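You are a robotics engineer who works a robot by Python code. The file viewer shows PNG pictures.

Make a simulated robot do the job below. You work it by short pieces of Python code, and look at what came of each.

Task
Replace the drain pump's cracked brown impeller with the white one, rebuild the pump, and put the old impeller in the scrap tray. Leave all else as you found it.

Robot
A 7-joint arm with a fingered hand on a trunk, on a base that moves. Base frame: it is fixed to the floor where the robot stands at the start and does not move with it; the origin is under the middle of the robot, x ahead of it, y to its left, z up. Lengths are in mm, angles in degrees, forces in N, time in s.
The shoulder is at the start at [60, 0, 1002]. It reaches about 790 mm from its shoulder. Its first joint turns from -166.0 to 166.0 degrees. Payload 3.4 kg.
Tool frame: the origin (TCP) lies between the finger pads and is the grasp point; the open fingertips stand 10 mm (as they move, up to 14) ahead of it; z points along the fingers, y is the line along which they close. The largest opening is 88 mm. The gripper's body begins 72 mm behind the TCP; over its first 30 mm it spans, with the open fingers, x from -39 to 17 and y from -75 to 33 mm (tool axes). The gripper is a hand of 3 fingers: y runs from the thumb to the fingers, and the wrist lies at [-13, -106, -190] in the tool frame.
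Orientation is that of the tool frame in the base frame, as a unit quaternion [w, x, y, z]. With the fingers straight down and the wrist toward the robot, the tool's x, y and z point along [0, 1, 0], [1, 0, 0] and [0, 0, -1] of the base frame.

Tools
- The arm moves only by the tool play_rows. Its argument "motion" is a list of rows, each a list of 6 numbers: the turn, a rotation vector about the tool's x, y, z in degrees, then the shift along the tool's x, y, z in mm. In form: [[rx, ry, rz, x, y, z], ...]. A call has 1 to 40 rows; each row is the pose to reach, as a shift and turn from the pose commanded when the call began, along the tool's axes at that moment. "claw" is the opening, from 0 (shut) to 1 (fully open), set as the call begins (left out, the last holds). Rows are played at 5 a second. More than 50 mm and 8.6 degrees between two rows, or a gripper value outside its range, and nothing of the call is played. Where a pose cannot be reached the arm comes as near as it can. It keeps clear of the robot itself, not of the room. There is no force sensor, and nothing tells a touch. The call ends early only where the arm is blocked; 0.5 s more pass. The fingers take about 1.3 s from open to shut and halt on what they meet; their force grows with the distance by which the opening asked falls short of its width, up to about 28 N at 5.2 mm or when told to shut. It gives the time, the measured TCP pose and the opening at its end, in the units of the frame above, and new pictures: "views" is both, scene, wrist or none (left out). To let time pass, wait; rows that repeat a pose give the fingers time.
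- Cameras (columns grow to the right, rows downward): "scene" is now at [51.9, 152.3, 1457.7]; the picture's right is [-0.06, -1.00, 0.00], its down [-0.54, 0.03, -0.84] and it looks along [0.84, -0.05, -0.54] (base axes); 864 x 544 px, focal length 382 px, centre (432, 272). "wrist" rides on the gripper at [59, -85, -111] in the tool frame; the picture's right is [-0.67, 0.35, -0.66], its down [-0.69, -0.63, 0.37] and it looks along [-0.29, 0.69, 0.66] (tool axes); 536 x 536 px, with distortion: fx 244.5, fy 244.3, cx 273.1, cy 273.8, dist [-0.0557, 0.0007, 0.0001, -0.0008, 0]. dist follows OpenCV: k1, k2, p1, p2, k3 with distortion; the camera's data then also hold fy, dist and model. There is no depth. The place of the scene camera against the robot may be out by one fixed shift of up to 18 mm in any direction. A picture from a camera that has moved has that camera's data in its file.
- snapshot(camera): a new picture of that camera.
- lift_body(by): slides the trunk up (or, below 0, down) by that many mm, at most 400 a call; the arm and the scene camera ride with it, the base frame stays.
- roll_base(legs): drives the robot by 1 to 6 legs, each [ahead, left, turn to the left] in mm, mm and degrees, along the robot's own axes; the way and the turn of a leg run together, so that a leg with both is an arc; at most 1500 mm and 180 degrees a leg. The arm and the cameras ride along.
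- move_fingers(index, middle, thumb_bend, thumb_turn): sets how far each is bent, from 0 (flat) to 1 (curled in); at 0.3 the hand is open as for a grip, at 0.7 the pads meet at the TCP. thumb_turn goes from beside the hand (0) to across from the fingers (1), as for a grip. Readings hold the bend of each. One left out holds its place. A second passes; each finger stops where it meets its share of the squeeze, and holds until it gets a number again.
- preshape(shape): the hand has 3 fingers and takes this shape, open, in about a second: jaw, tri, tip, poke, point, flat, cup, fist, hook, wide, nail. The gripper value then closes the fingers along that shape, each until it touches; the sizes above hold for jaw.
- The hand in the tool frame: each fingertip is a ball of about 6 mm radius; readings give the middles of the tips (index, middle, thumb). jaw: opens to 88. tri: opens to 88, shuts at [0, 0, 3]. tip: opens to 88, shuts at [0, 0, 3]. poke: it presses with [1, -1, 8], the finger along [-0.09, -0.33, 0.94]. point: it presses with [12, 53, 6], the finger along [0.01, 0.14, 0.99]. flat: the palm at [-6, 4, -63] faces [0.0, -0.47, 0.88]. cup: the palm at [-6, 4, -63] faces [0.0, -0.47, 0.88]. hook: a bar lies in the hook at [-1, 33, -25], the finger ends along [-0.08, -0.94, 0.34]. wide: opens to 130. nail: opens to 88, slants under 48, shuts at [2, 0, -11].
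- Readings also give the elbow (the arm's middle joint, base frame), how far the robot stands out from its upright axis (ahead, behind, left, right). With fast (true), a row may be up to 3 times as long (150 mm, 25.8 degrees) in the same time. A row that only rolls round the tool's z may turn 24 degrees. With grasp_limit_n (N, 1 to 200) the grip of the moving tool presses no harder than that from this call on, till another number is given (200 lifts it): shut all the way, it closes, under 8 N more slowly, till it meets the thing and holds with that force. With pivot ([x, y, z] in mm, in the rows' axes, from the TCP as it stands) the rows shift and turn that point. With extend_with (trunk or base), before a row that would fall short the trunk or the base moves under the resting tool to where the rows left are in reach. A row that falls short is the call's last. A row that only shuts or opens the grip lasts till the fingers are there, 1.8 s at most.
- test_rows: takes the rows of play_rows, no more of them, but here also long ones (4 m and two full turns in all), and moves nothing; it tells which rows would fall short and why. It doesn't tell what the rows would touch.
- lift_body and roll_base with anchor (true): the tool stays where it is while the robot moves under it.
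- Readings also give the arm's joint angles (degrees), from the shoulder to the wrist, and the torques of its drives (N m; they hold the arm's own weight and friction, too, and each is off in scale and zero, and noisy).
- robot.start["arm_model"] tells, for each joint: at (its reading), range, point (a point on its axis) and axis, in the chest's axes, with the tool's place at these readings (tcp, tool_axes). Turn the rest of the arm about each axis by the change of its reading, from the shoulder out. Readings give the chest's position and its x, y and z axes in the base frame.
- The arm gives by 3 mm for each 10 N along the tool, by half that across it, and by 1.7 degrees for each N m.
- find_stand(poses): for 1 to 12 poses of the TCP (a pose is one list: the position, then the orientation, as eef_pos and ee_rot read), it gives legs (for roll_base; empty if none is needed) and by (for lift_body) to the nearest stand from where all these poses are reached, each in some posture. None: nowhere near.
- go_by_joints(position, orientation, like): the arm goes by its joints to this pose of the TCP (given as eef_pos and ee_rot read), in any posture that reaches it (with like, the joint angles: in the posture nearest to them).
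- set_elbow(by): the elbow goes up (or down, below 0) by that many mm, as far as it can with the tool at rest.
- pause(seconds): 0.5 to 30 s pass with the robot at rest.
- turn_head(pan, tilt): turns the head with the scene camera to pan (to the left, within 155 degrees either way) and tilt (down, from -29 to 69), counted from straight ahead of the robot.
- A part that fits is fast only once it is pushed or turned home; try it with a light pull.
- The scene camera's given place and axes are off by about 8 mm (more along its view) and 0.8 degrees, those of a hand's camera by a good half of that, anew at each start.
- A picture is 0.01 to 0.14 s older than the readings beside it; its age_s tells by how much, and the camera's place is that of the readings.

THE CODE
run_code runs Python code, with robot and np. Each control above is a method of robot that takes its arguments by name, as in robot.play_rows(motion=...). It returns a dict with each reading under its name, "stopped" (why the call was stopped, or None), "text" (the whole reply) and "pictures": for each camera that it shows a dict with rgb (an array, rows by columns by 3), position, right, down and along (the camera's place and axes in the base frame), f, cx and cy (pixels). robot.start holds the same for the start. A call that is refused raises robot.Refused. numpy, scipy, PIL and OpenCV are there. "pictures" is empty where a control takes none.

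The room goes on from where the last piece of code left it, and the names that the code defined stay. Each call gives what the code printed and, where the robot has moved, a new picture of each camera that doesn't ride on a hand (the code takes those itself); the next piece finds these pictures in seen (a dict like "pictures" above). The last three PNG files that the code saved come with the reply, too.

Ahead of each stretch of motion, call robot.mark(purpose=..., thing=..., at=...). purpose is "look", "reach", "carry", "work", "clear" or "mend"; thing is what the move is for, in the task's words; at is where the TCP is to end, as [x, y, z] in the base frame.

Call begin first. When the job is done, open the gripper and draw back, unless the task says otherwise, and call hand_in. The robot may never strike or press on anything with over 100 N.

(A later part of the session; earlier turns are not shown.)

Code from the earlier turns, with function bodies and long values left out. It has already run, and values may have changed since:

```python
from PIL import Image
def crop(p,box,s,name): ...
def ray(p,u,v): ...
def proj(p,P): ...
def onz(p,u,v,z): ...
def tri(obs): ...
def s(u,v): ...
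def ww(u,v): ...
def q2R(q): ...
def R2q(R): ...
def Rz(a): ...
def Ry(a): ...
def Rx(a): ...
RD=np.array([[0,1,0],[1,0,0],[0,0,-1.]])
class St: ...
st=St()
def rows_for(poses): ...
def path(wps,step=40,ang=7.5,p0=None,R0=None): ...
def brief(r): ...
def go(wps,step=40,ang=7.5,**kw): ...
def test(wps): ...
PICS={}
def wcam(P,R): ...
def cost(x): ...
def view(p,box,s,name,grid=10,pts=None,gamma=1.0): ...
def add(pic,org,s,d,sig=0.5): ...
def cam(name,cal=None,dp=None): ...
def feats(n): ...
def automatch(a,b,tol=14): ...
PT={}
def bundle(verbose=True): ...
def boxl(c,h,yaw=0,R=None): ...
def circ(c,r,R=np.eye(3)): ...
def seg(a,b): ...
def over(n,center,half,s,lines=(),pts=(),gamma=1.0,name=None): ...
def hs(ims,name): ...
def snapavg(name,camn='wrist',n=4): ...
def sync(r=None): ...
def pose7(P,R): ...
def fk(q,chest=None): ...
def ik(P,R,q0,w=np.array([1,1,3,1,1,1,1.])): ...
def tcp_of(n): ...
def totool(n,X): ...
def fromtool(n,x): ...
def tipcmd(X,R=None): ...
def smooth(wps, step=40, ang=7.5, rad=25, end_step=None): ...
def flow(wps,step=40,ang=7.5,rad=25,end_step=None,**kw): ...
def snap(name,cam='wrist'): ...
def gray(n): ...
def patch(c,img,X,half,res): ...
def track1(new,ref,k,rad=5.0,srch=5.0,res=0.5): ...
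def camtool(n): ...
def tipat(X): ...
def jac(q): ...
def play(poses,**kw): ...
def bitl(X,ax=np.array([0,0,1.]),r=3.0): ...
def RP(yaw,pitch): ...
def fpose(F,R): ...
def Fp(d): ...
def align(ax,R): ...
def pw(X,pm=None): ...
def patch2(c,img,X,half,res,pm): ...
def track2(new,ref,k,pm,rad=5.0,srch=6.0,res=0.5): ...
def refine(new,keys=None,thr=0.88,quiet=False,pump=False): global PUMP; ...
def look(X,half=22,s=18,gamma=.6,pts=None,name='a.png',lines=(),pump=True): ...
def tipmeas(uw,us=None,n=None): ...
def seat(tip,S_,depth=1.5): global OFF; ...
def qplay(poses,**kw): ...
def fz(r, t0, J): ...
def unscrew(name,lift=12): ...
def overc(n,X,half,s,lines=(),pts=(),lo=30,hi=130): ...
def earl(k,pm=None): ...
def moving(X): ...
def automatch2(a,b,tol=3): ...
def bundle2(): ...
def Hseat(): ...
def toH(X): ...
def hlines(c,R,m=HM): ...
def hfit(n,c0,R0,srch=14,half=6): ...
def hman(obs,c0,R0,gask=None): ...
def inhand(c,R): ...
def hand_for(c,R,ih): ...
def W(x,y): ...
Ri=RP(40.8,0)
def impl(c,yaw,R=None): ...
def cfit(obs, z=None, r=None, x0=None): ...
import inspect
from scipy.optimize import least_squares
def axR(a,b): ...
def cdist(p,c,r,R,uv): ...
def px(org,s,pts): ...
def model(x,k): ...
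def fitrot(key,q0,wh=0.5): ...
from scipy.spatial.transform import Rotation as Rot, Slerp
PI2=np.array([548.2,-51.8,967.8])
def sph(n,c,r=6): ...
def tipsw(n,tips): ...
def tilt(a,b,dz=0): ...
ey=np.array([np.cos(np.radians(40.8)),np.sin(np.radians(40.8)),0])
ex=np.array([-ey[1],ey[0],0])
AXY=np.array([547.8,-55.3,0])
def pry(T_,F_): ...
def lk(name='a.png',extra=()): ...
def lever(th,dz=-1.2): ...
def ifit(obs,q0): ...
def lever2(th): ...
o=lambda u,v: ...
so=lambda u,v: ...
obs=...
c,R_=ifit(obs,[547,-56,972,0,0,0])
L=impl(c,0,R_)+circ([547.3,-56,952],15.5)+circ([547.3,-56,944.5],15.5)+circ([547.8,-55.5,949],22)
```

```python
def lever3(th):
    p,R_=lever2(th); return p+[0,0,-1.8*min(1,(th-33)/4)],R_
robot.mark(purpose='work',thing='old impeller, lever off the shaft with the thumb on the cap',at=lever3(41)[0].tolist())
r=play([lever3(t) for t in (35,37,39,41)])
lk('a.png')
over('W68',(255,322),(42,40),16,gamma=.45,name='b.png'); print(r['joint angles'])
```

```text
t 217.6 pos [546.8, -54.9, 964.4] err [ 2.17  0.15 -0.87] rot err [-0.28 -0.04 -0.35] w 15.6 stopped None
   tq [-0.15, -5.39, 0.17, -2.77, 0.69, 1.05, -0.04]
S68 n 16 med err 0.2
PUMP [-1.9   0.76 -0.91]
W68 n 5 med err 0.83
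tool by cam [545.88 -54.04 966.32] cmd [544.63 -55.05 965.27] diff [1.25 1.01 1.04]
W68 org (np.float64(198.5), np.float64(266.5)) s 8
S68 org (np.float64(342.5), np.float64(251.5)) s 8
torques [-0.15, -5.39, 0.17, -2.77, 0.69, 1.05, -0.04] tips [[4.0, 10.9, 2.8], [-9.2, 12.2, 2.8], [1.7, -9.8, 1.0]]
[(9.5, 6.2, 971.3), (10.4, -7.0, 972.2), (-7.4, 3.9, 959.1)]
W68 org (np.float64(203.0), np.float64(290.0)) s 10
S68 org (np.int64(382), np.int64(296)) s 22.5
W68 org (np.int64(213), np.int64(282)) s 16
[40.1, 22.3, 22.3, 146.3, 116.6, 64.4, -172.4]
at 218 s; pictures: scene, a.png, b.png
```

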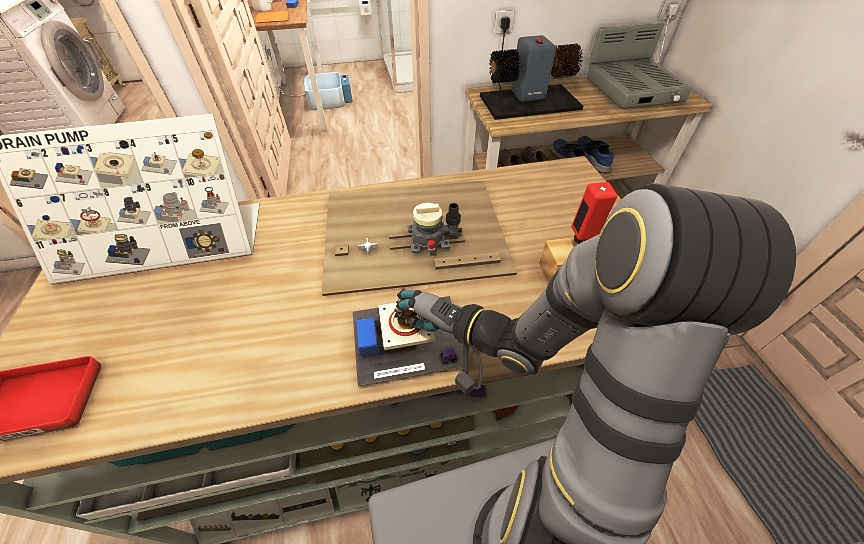

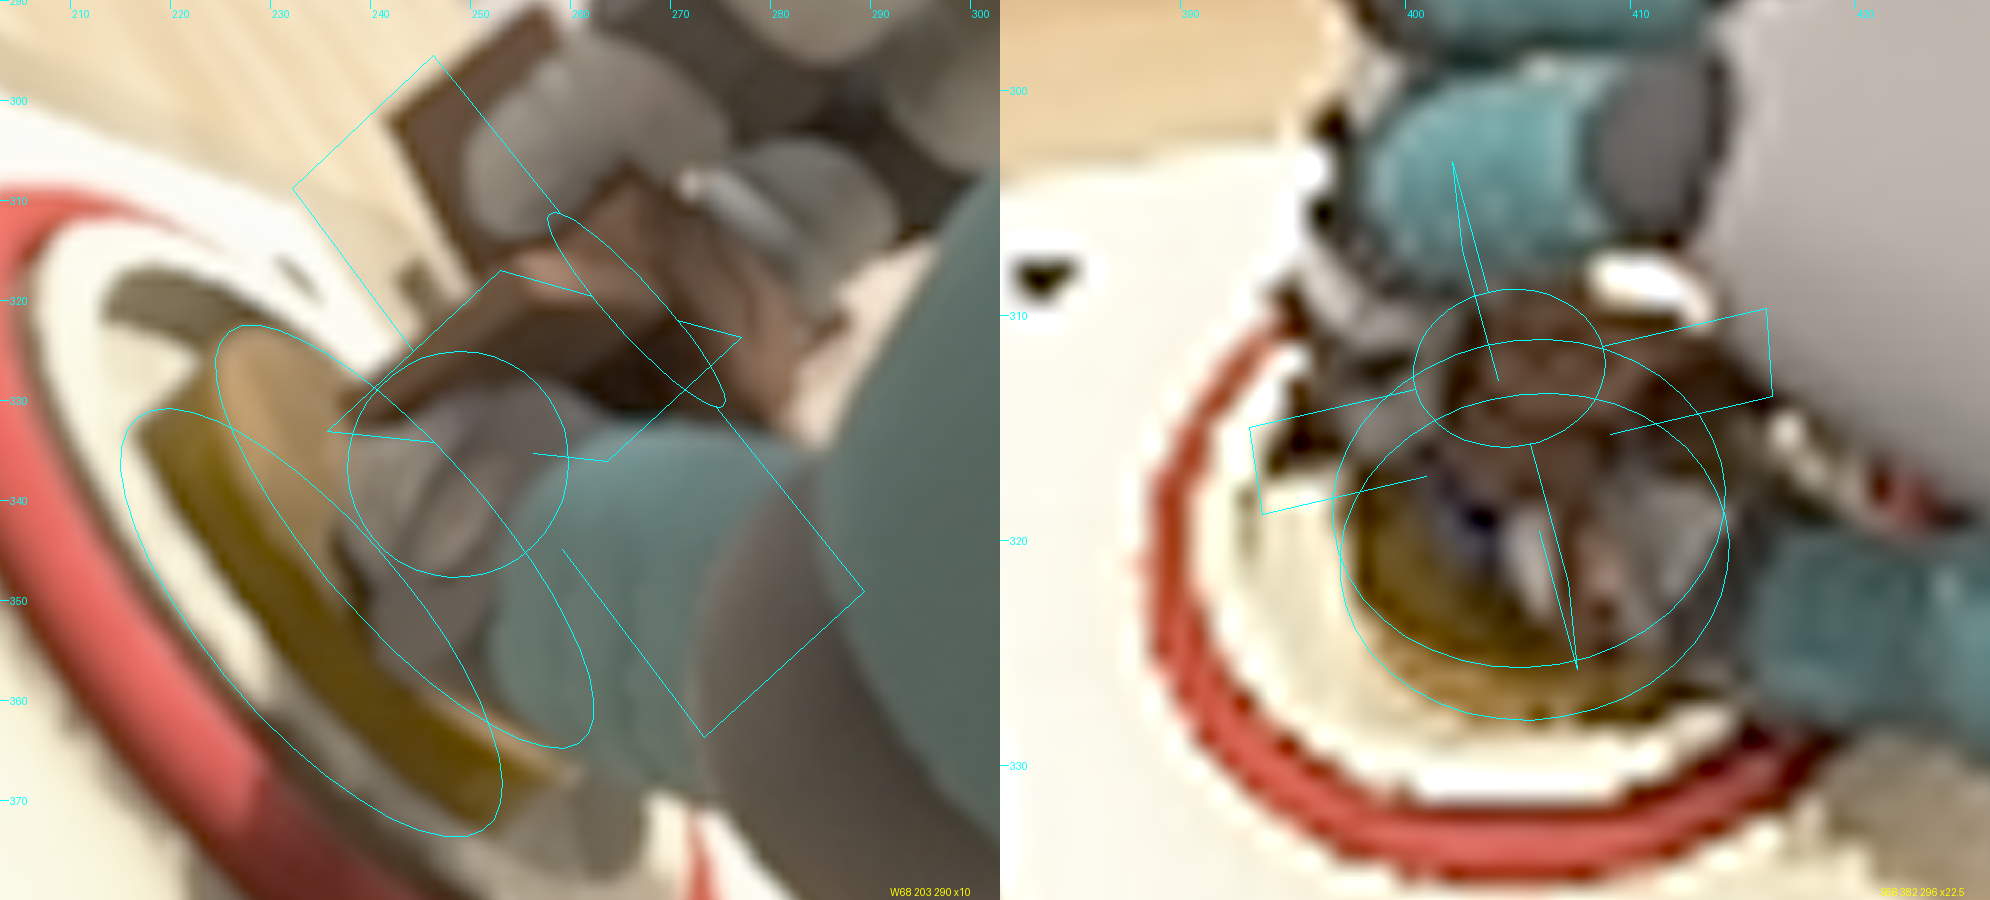

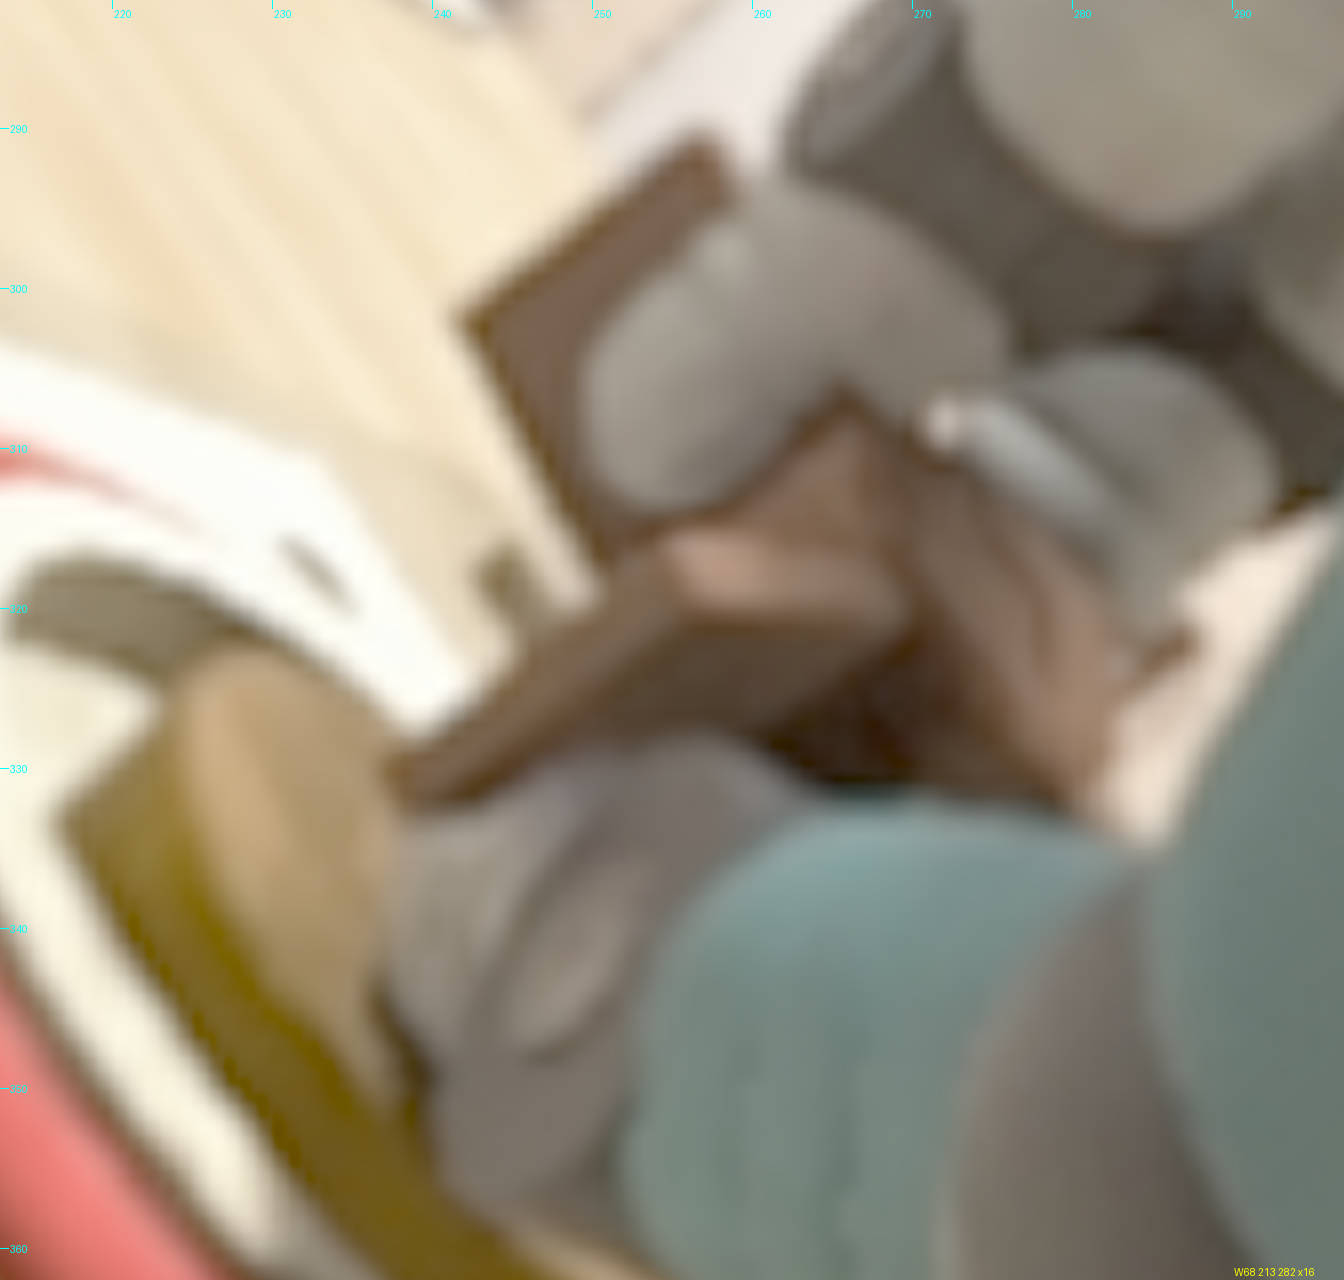

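```python
o=lambda u,v:np.array([213+u/16,282+v/16]); so=lambda u,v:np.array([382+(u-1000)/22.5,296+v/22.5])
obs=[('W68',(-1.1,20.5,0),o(700,132),1),('W68',(-1.1,20.5,-12),o(457,320),1),('W68',(-20.5,0,0),o(680,560),1),('W68',(-20.5,0,-12),o(395,780),.7),('W68',(20.5,0,0),o(1195,640),1),('W68',(0,0,0),o(985,590),.5),
     ('S68',(0,0,0),so(1530,385),.7),('S68',(-20.5,0,0),so(1605,600),.4)]
c,R_=ifit(obs,[547,-56,972,0,0,0]); print(R_[:,2]@ey,R_[:,2]@ex, 'hub bottom',c-12*R_[:,2])
L=impl(c,0,R_)+circ([547.3,-56,952],15.5)+circ([547.3,-56,944.5],15.5)+circ([547.8,-55.5,949],22)
hs([over('W68',(250,333),(46,44),10,L,gamma=.45),over('S68',(404,316),(18,16),27.5,L,gamma=.5)],'c.png')
```

```text
[544.69 -58.41 974.67  -7.5   -8.9   -3.9 ] 0.34
-0.19872230696643928 -0.03275586742776381 hub bottom [546.24 -56.56 962.92]
W68 org (np.int64(204), np.int64(289)) s 10
S68 org (np.int64(386), np.int64(300)) s 27.5
at 218 s; pictures: c.png
```

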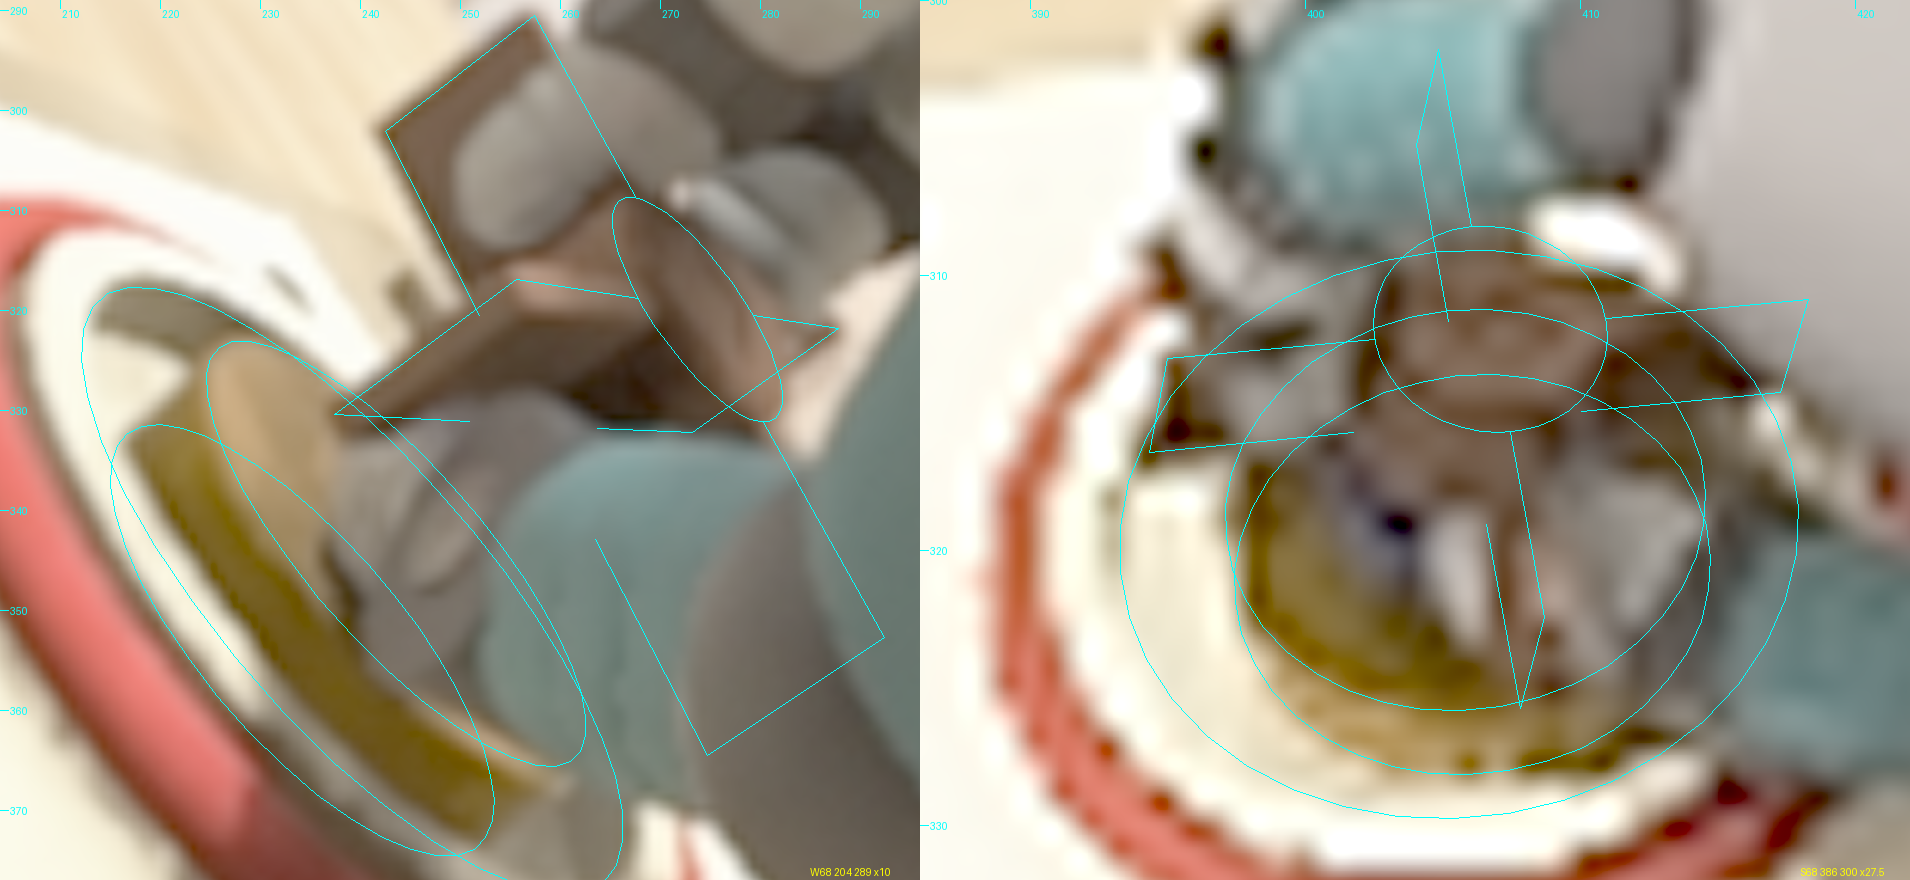

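```python
robot.mark(purpose='reach',thing='old impeller, upright grip at the hub',at=PI2.tolist())
r=robot.move_fingers(index=0.46,middle=0.46); st.last=r; print(r['fingertips'],r['bend'])
tt=np.array([1.2,-10.3,1.5]); T0=st.p+st.R@tt; print((T0-AXY)@ey,T0[2])
def thp(dy,dz,th):
    R_=Rz(40.8)@Ry(-th)@RD; return T0+ey*dy+[0,0,dz]-R_@tt,R_
r=play([thp(-2,1.5,40),thp(-4.5,2.5,37),thp(-6,4,32),thp(-7,6,26),thp(-8,7.5,20),thp(-9,9,14)])
lk('a.png')
```

```text
[[3.1, 32.0, 1.7], [-9.1, 32.0, 3.7], [1.5, -11.3, 1.4]] [0.47, 0.46, 0.62, 1.0]
-9.026024768847353 957.3852306276161
t 220.5 pos [541.6, -59.9, 969.8] err [ 1.63 -0.83 -0.53] rot err [ 0.23 -0.39 -0.01] w 28.3 stopped None
   tq [-0.25, -4.29, 0.05, -3.55, 0.27, 0.35, 0.14]
S69 n 15 med err 0.18
PUMP [-1.84  0.78 -0.93]
W69 n 9 med err 0.3
tool by cam [541.15 -57.85 969.66] cmd [539.97 -59.07 970.33] diff [ 1.18  1.22 -0.67]
W69 org (np.float64(197.5), np.float64(260.5)) s 8
S69 org (np.float64(342.5), np.float64(251.5)) s 8
torques [-0.25, -4.29, 0.05, -3.55, 0.27, 0.35, 0.14] tips [[4.8, 32.3, 3.4], [-9.1, 32.0, 3.7], [1.8, -10.7, 1.3]]
[(25.4, 7.2, 974.3), (25.2, -6.7, 974.0), (-16.7, 4.2, 965.8)]
W69 org (np.float64(203.0), np.float64(281.0)) s 10
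S69 org (np.int64(382), np.int64(296)) s 22.5
at 221 s; pictures: scene, a.png
```

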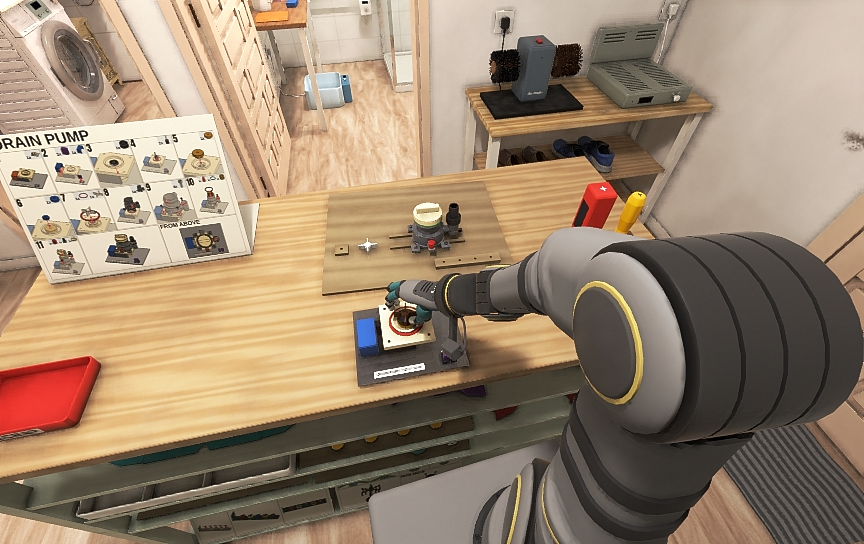

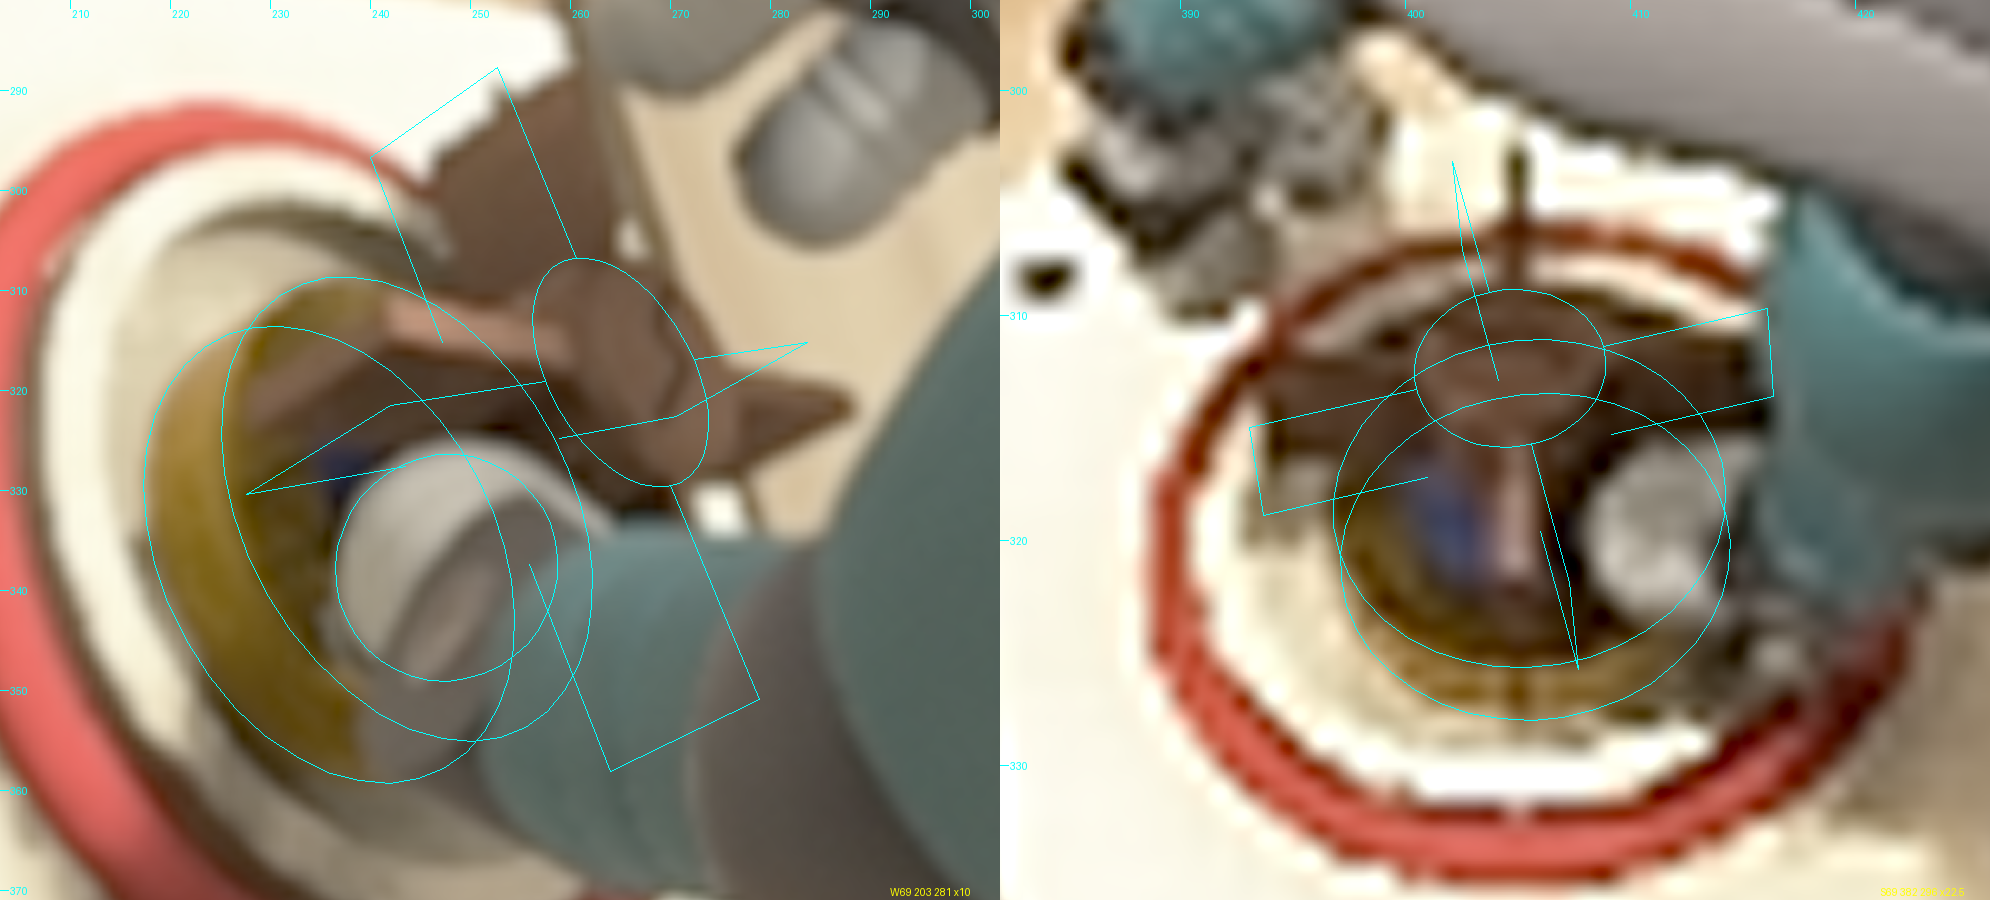

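```python
o=lambda u,v:np.array([203+u/10,281+v/10]); so=lambda u,v:np.array([382+(u-1000)/22.5,296+v/22.5])
obs=[('W69',(-1.1,20.5,0),o(575,65),1),('W69',(-1.1,20.5,-12),o(432,160),1),('W69',(-20.5,0,0),o(390,320),1),('W69',(-20.5,0,-12),o(245,410),.7),('W69',(20.5,0,0),o(855,408),1),('W69',(0,0,0),o(645,365),.5),
     ('S69',(0,0,0),so(1515,360),.7),('S69',(-20.5,0,0),so(1515,575),.7),('S69',(20.5,0,0),so(1518,150),.7)]
c,R_=ifit(obs,[547,-56,972,0,0,0]); byaw=np.degrees(np.arctan2(R_[1,0],R_[0,0]))
gy=byaw+45; Rg=RP(gy,0); off=Ri.T@(np.array([548.2,-51.8,0])-AXY); PG3=AXY+Rg@off+[0,0,c[2]-3.0]
print(gy,PG3,off)
robot.mark(purpose='reach',thing='old impeller, upright grip at the hub',at=PG3.tolist())
sl=Slerp([0,1],Rot.from_matrix([st.R,Rg])); p0=st.p.copy()
r=play([(p0+(PG3-p0)*t+[0,0,3*np.sin(np.pi*t)],sl(t).as_matrix()) for t in (0.1,0.3,0.55,0.8,1)],claw=0.38,grasp_limit_n=3)
r=qplay([(PG3,Rg)],claw=0.0,grasp_limit_n=3); print(r['fingertips'],r['clock'])
robot.mark(purpose='work',thing='old impeller, lift off the shaft',at=(PG3+[0,0,9]).tolist())
r=play([(PG3+[0,0,z],Rg) for z in (1.5,3.5,5.5,7.5,9.5)])
lk('a.png')
```

```text
[547.64 -55.89 972.27  -0.33  -0.97 -13.8 ] 0.34
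31.197203812074775 [548.78 -51.92 969.27] [2.39 2.59 0.  ]
t 222.2 pos [552.3, -52.4, 968.6] err [ 3.52 -0.48 -0.67] rot err [-0.27 -0.24 -0.12] w 34.1 stopped None
   tq [-0.21, -4.67, 0.01, -3.82, 0.16, -0.05, 0.12]
[[5.2, 13.7, 2.7], [-8.9, 12.9, 2.9], [0.0, -14.7, 3.3]] 223.7
t 225.4 pos [551.7, -52.1, 978.6] err [ 2.92 -0.18 -0.17] rot err [-0.27 -0.24 -0.12] w 14.6 stopped None
   tq [0.27, -4.36, -0.4, -3.9, 0.34, 0.03, 0.06]
S70 n 11 med err 0.25
PUMP [-2.02  0.95 -0.99]
W70 n 13 med err 0.28
tool by cam [550.18 -51.59 977.64] cmd [548.78 -51.92 978.77] diff [ 1.4   0.33 -1.13]
W70 org (np.float64(183.5), np.float64(274.5)) s 8
S70 org (np.float64(342.5), np.float64(251.5)) s 8
torques [0.27, -4.36, -0.4, -3.9, 0.34, 0.03, 0.06] tips [[5.2, 13.7, 2.7], [-9.8, 12.1, 3.5], [-0.2, -15.7, 1.9]]
[(18.6, 4.1, 975.0), (14.5, -10.4, 974.2), (-11.3, 3.7, 975.7)]
W70 org (np.float64(190.0), np.float64(293.0)) s 10
S70 org (np.int64(382), np.int64(296)) s 22.5
at 225 s; pictures: scene, a.png
```

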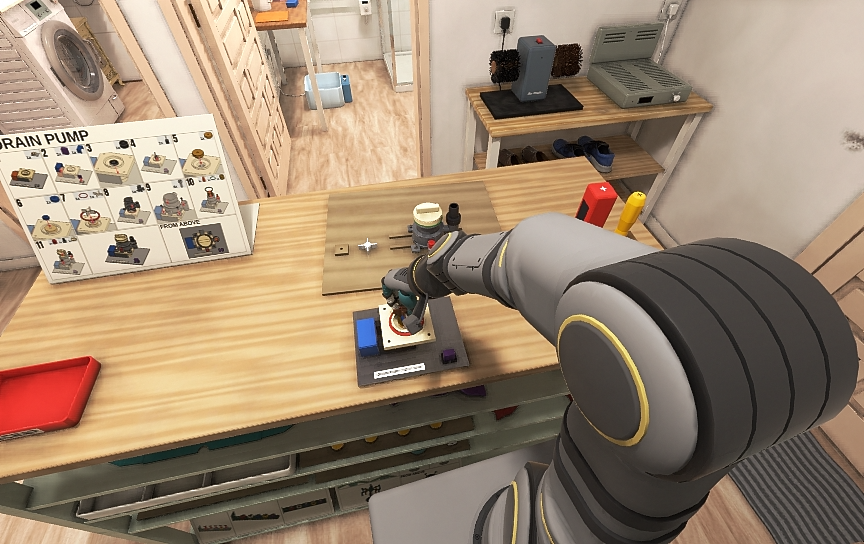

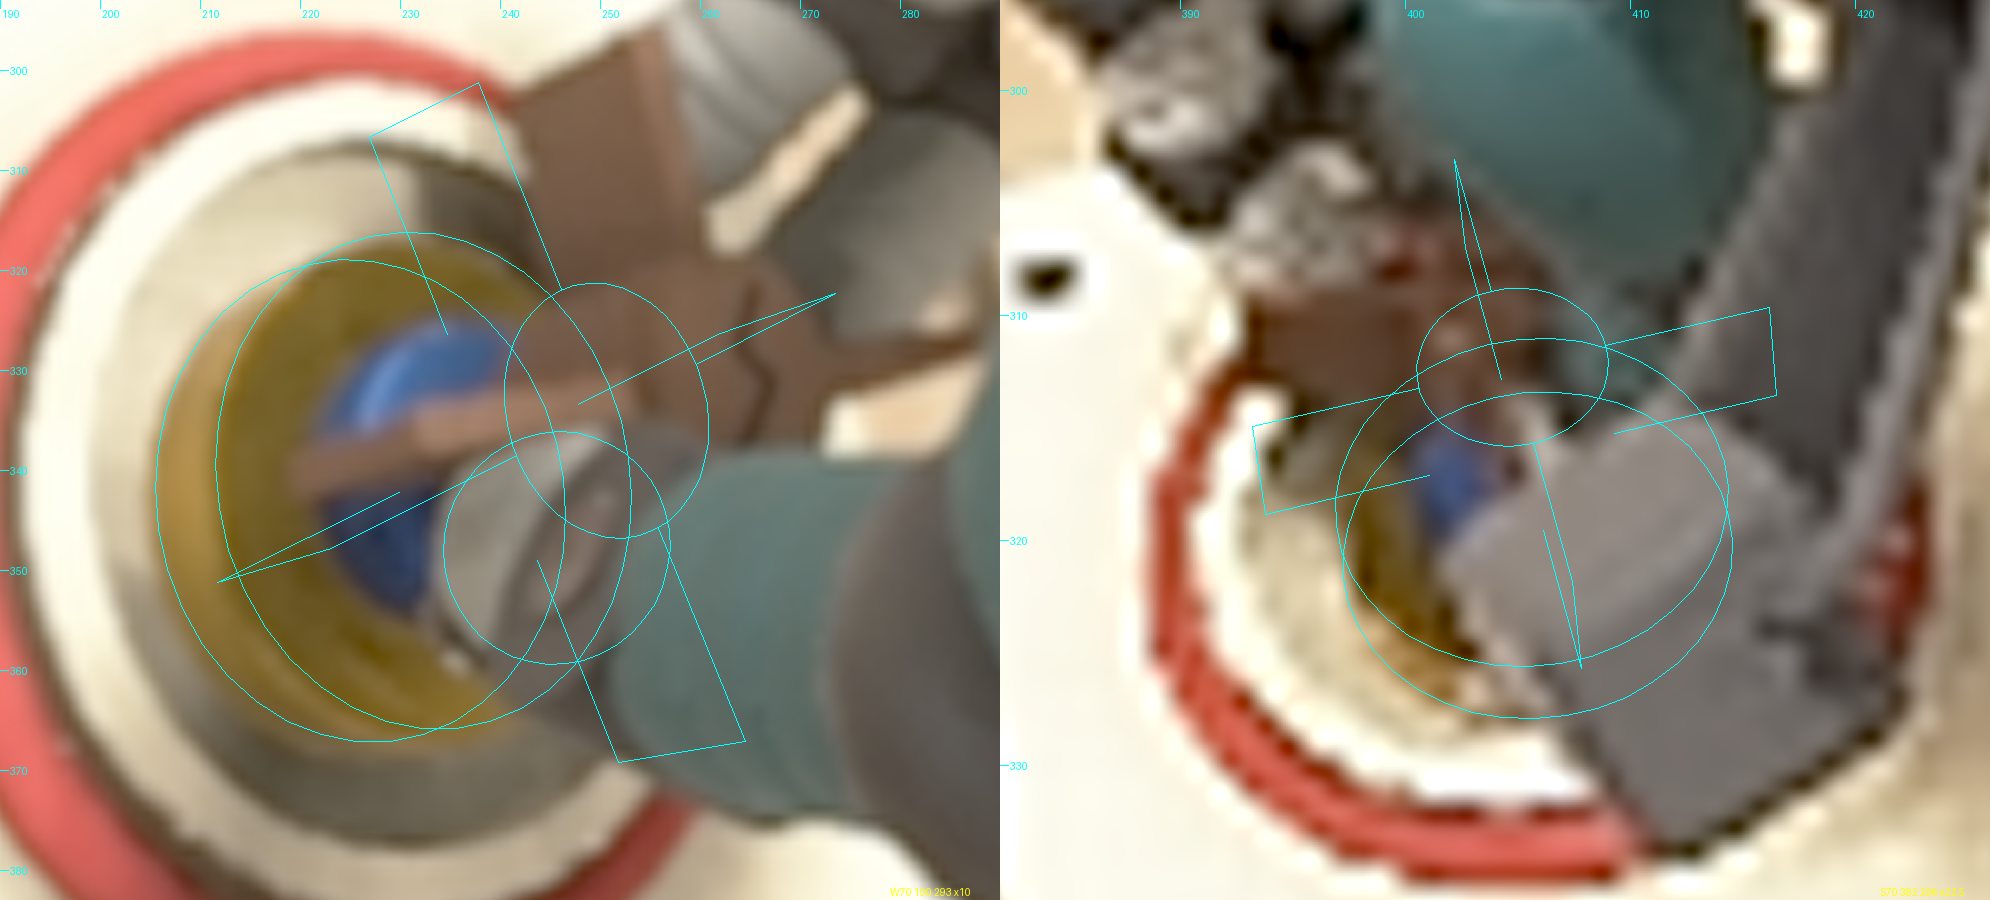

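```python
robot.mark(purpose='carry',thing='old impeller, clear of the shaft',at=[585,-40,1005])
r=play([(PG3+[0,0,14],Rg),(PG3+[0,0,20],Rg),(PG3+[4,1,27],Rg),(PG3+[14,4,33],Rg),(PG3+[28,9,36],Rg),(PG3+[38,12,36],Rg)])
w_,s_=look([548,-56,960.],62.5,8,name=None)
L=circ([547.8,-55.5,944.5],15.5)+circ([547.8,-55.5,952],15.5)+circ([547.8,-55.3,968],2.5)
hs([over(w_,[548,-55.5,959],(30,27),16.7,[],gamma=.6),over(s_,(404,316),(22,20),22.5,[],gamma=.7)],'a.png')
```

```text
t 227.1 pos [588.3, -40.9, 1005.7] err [ 1.52 -0.98  0.43] rot err [-0.27 -0.24 -0.02] w 14.8 stopped None
   tq [-0.31, -4.44, 0.12, -4.63, 0.34, -0.28, 0.08]
S71 n 12 med err 0.15
PUMP [-2.12  0.85 -0.99]
W71 n 11 med err 0.34
tool by cam [ 587.58  -39.89 1004.13] cmd [ 586.78  -39.92 1005.27] diff [ 0.8   0.03 -1.14]
W71 org (np.float64(111.5), np.float64(327.5)) s 8
S71 org (np.float64(343.5), np.float64(253.5)) s 8
torques [-0.31, -4.44, 0.12, -4.63, 0.34, -0.28, 0.08] tips [[5.2, 13.7, 2.7], [-8.9, 11.7, 2.8], [-0.2, -15.7, 1.9]]
W71 org (np.float64(144.0), np.float64(362.0)) s 16.7
S71 org (np.int64(382), np.int64(296)) s 22.5
Traceback (most recent call last):
  File "code111", line 5, in <module>
    hs([over(w_,[548,-55.5,959],(30,27),16.7,[],gamma=.6),over(s_,(404,316),(22,20),22.5,[],gamma=.7)],'a.png')
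    ~~^^^^^^^^^^^^^^^^^^^^^^^^^^^^^^^^^^^^^^^^^^^^^^^^^^^^^^^^^^^^^^^^^^^^^^^^^^^^^^^^^^^^^^^^^^^^^^^^^^^^^^^^^
  File "code12", line 26, in hs
    def hs(ims,name): Image.fromarray(np.hstack(ims)).save(name)
                                      ~~~~~~~~~^^^^^
ValueError: all the input array dimensions except for the concatenation axis must match exactly, but along dimension 0, the array at index 0 has size 901 and the array at index 1 has size 900
at 227 s; pictures: scene
```

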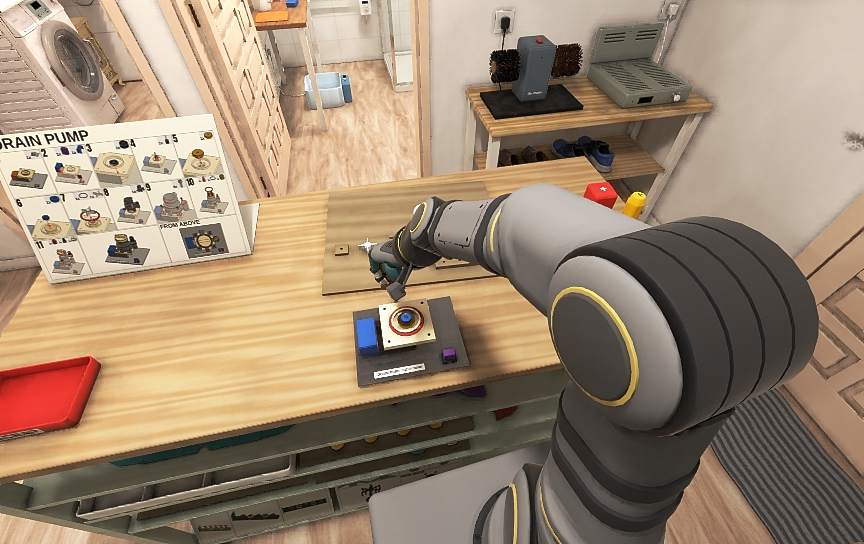

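```python
def hs(ims,name):
    h=min(i.shape[0] for i in ims); Image.fromarray(np.hstack([i[:h] for i in ims])).save(name)
hs([over(w_,[548,-55.5,959],(30,27),16.7,[],gamma=.7),over(s_,(405,318),(14,13),35,[],gamma=.8)],'a.png')
over(w_,(260,325),(50,45),12,gamma=.6,name='b.png')
```

```text
W71 org (np.float64(144.0), np.float64(362.0)) s 16.7
S71 org (np.int64(391), np.int64(305)) s 35
W71 org (np.int64(210), np.int64(280)) s 12
at 227 s; pictures: a.png, b.png
```

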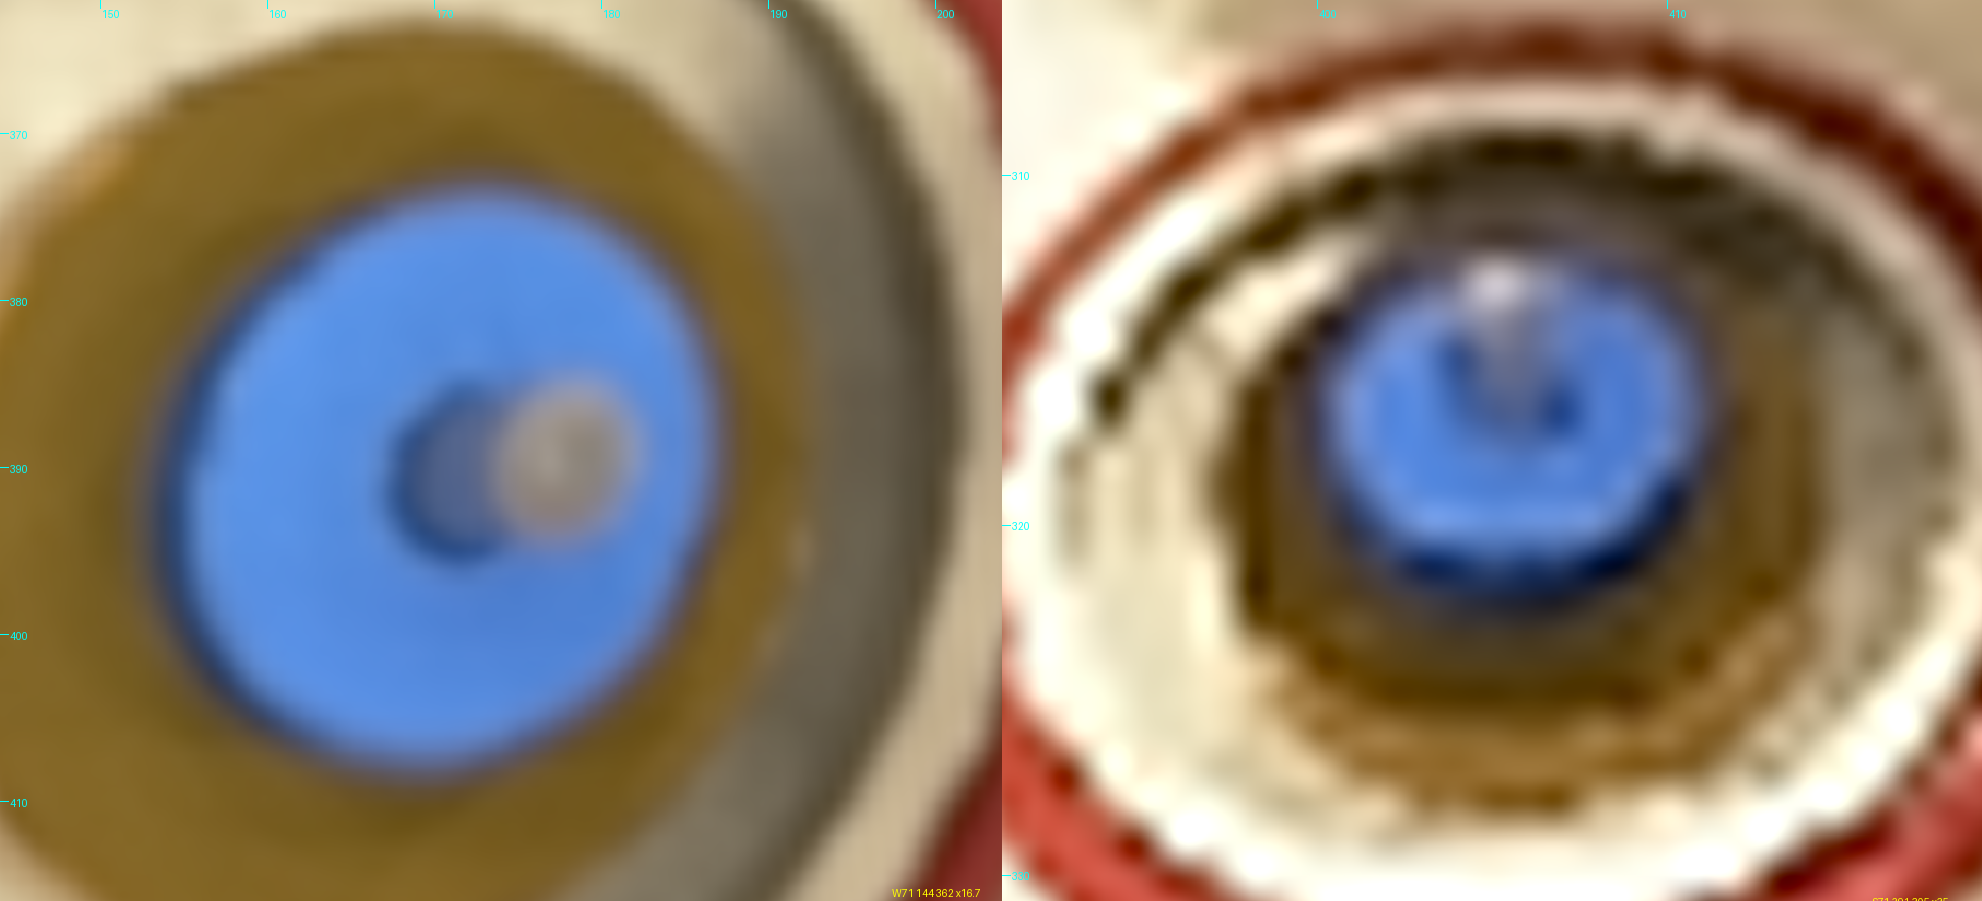

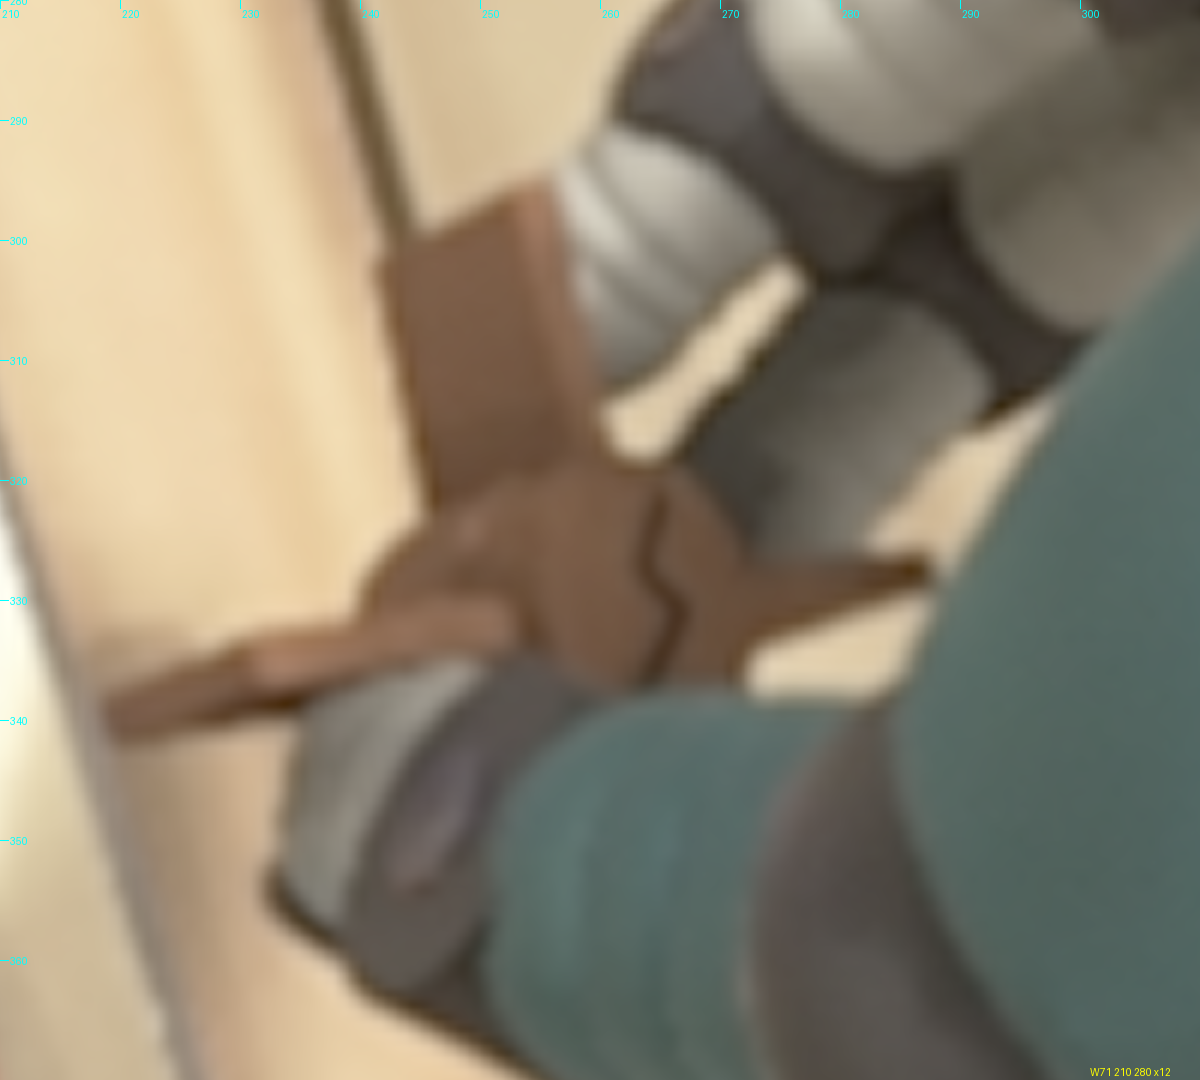

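```python
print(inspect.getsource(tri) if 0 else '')
def tri2(obs):
    f=lambda X:np.concatenate([proj(cam(n),X)-np.array(uv) for n,uv in obs]); s_=least_squares(f,[548,-55,960.]); print(s_.x.round(2),s_.fun.round(2)); return s_.x
SHT=tri2([('W71',(177.8,389.5)),('S71',(405.2,313.1))]); SEAL=tri2([('W71',(170.9,390.7)),('S71',(405.5,316.7))])
for z in (966,967,968): print(z,onz(cam('W71'),177.8,389.5,z).round(2))
for z in (956,957,958): print(z,onz(cam('W71'),170.9,390.7,z).round(2))
print([onz(cam('S71'),u,v,888).round() for u,v in [(322.5,293),(329,195),(517,273)]])
Rw=RP(37,0); PK=np.array([742,2,918.])
robot.mark(purpose='carry',thing='old impeller, to the parts board for now',at=[742,2,898])
r=flow([(np.array([660,-18,995.]),RP(34,0)),(np.array([735,0,950.]),Rw),(PK,Rw)],step=30,rad=30,end_step=10)
w_,s_=look(PT['imp'],62.5,8,name=None)
L=impl(PT['imp'],-8)
hs([over(w_,PT['imp'],(35,30),15,L,gamma=.8),over(s_,PT['imp'],(22,20),22.5,L,gamma=.8)],'a.png')
Image.fromarray(np.asarray(PICS[w_]['rgb']).astype(np.uint8)).resize((1072,1072),Image.BICUBIC).save('b.png')
```

```text
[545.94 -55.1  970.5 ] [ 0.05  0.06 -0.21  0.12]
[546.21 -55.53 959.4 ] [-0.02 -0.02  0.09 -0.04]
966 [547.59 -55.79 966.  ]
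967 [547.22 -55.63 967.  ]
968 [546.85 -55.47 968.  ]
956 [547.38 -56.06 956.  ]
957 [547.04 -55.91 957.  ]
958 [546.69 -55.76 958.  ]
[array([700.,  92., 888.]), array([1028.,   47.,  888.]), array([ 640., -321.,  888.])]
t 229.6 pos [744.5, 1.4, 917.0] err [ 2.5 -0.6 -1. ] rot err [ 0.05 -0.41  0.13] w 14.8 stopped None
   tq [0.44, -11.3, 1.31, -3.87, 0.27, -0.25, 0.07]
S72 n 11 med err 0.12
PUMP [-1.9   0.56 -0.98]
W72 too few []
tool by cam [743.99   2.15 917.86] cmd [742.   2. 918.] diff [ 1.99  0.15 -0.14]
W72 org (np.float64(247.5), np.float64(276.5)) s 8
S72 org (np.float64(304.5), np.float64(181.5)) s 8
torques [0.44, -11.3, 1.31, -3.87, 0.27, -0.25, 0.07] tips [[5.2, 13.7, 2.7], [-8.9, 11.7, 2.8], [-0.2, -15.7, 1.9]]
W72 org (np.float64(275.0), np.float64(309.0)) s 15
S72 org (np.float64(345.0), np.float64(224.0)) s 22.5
at 230 s; pictures: scene, b.png
```

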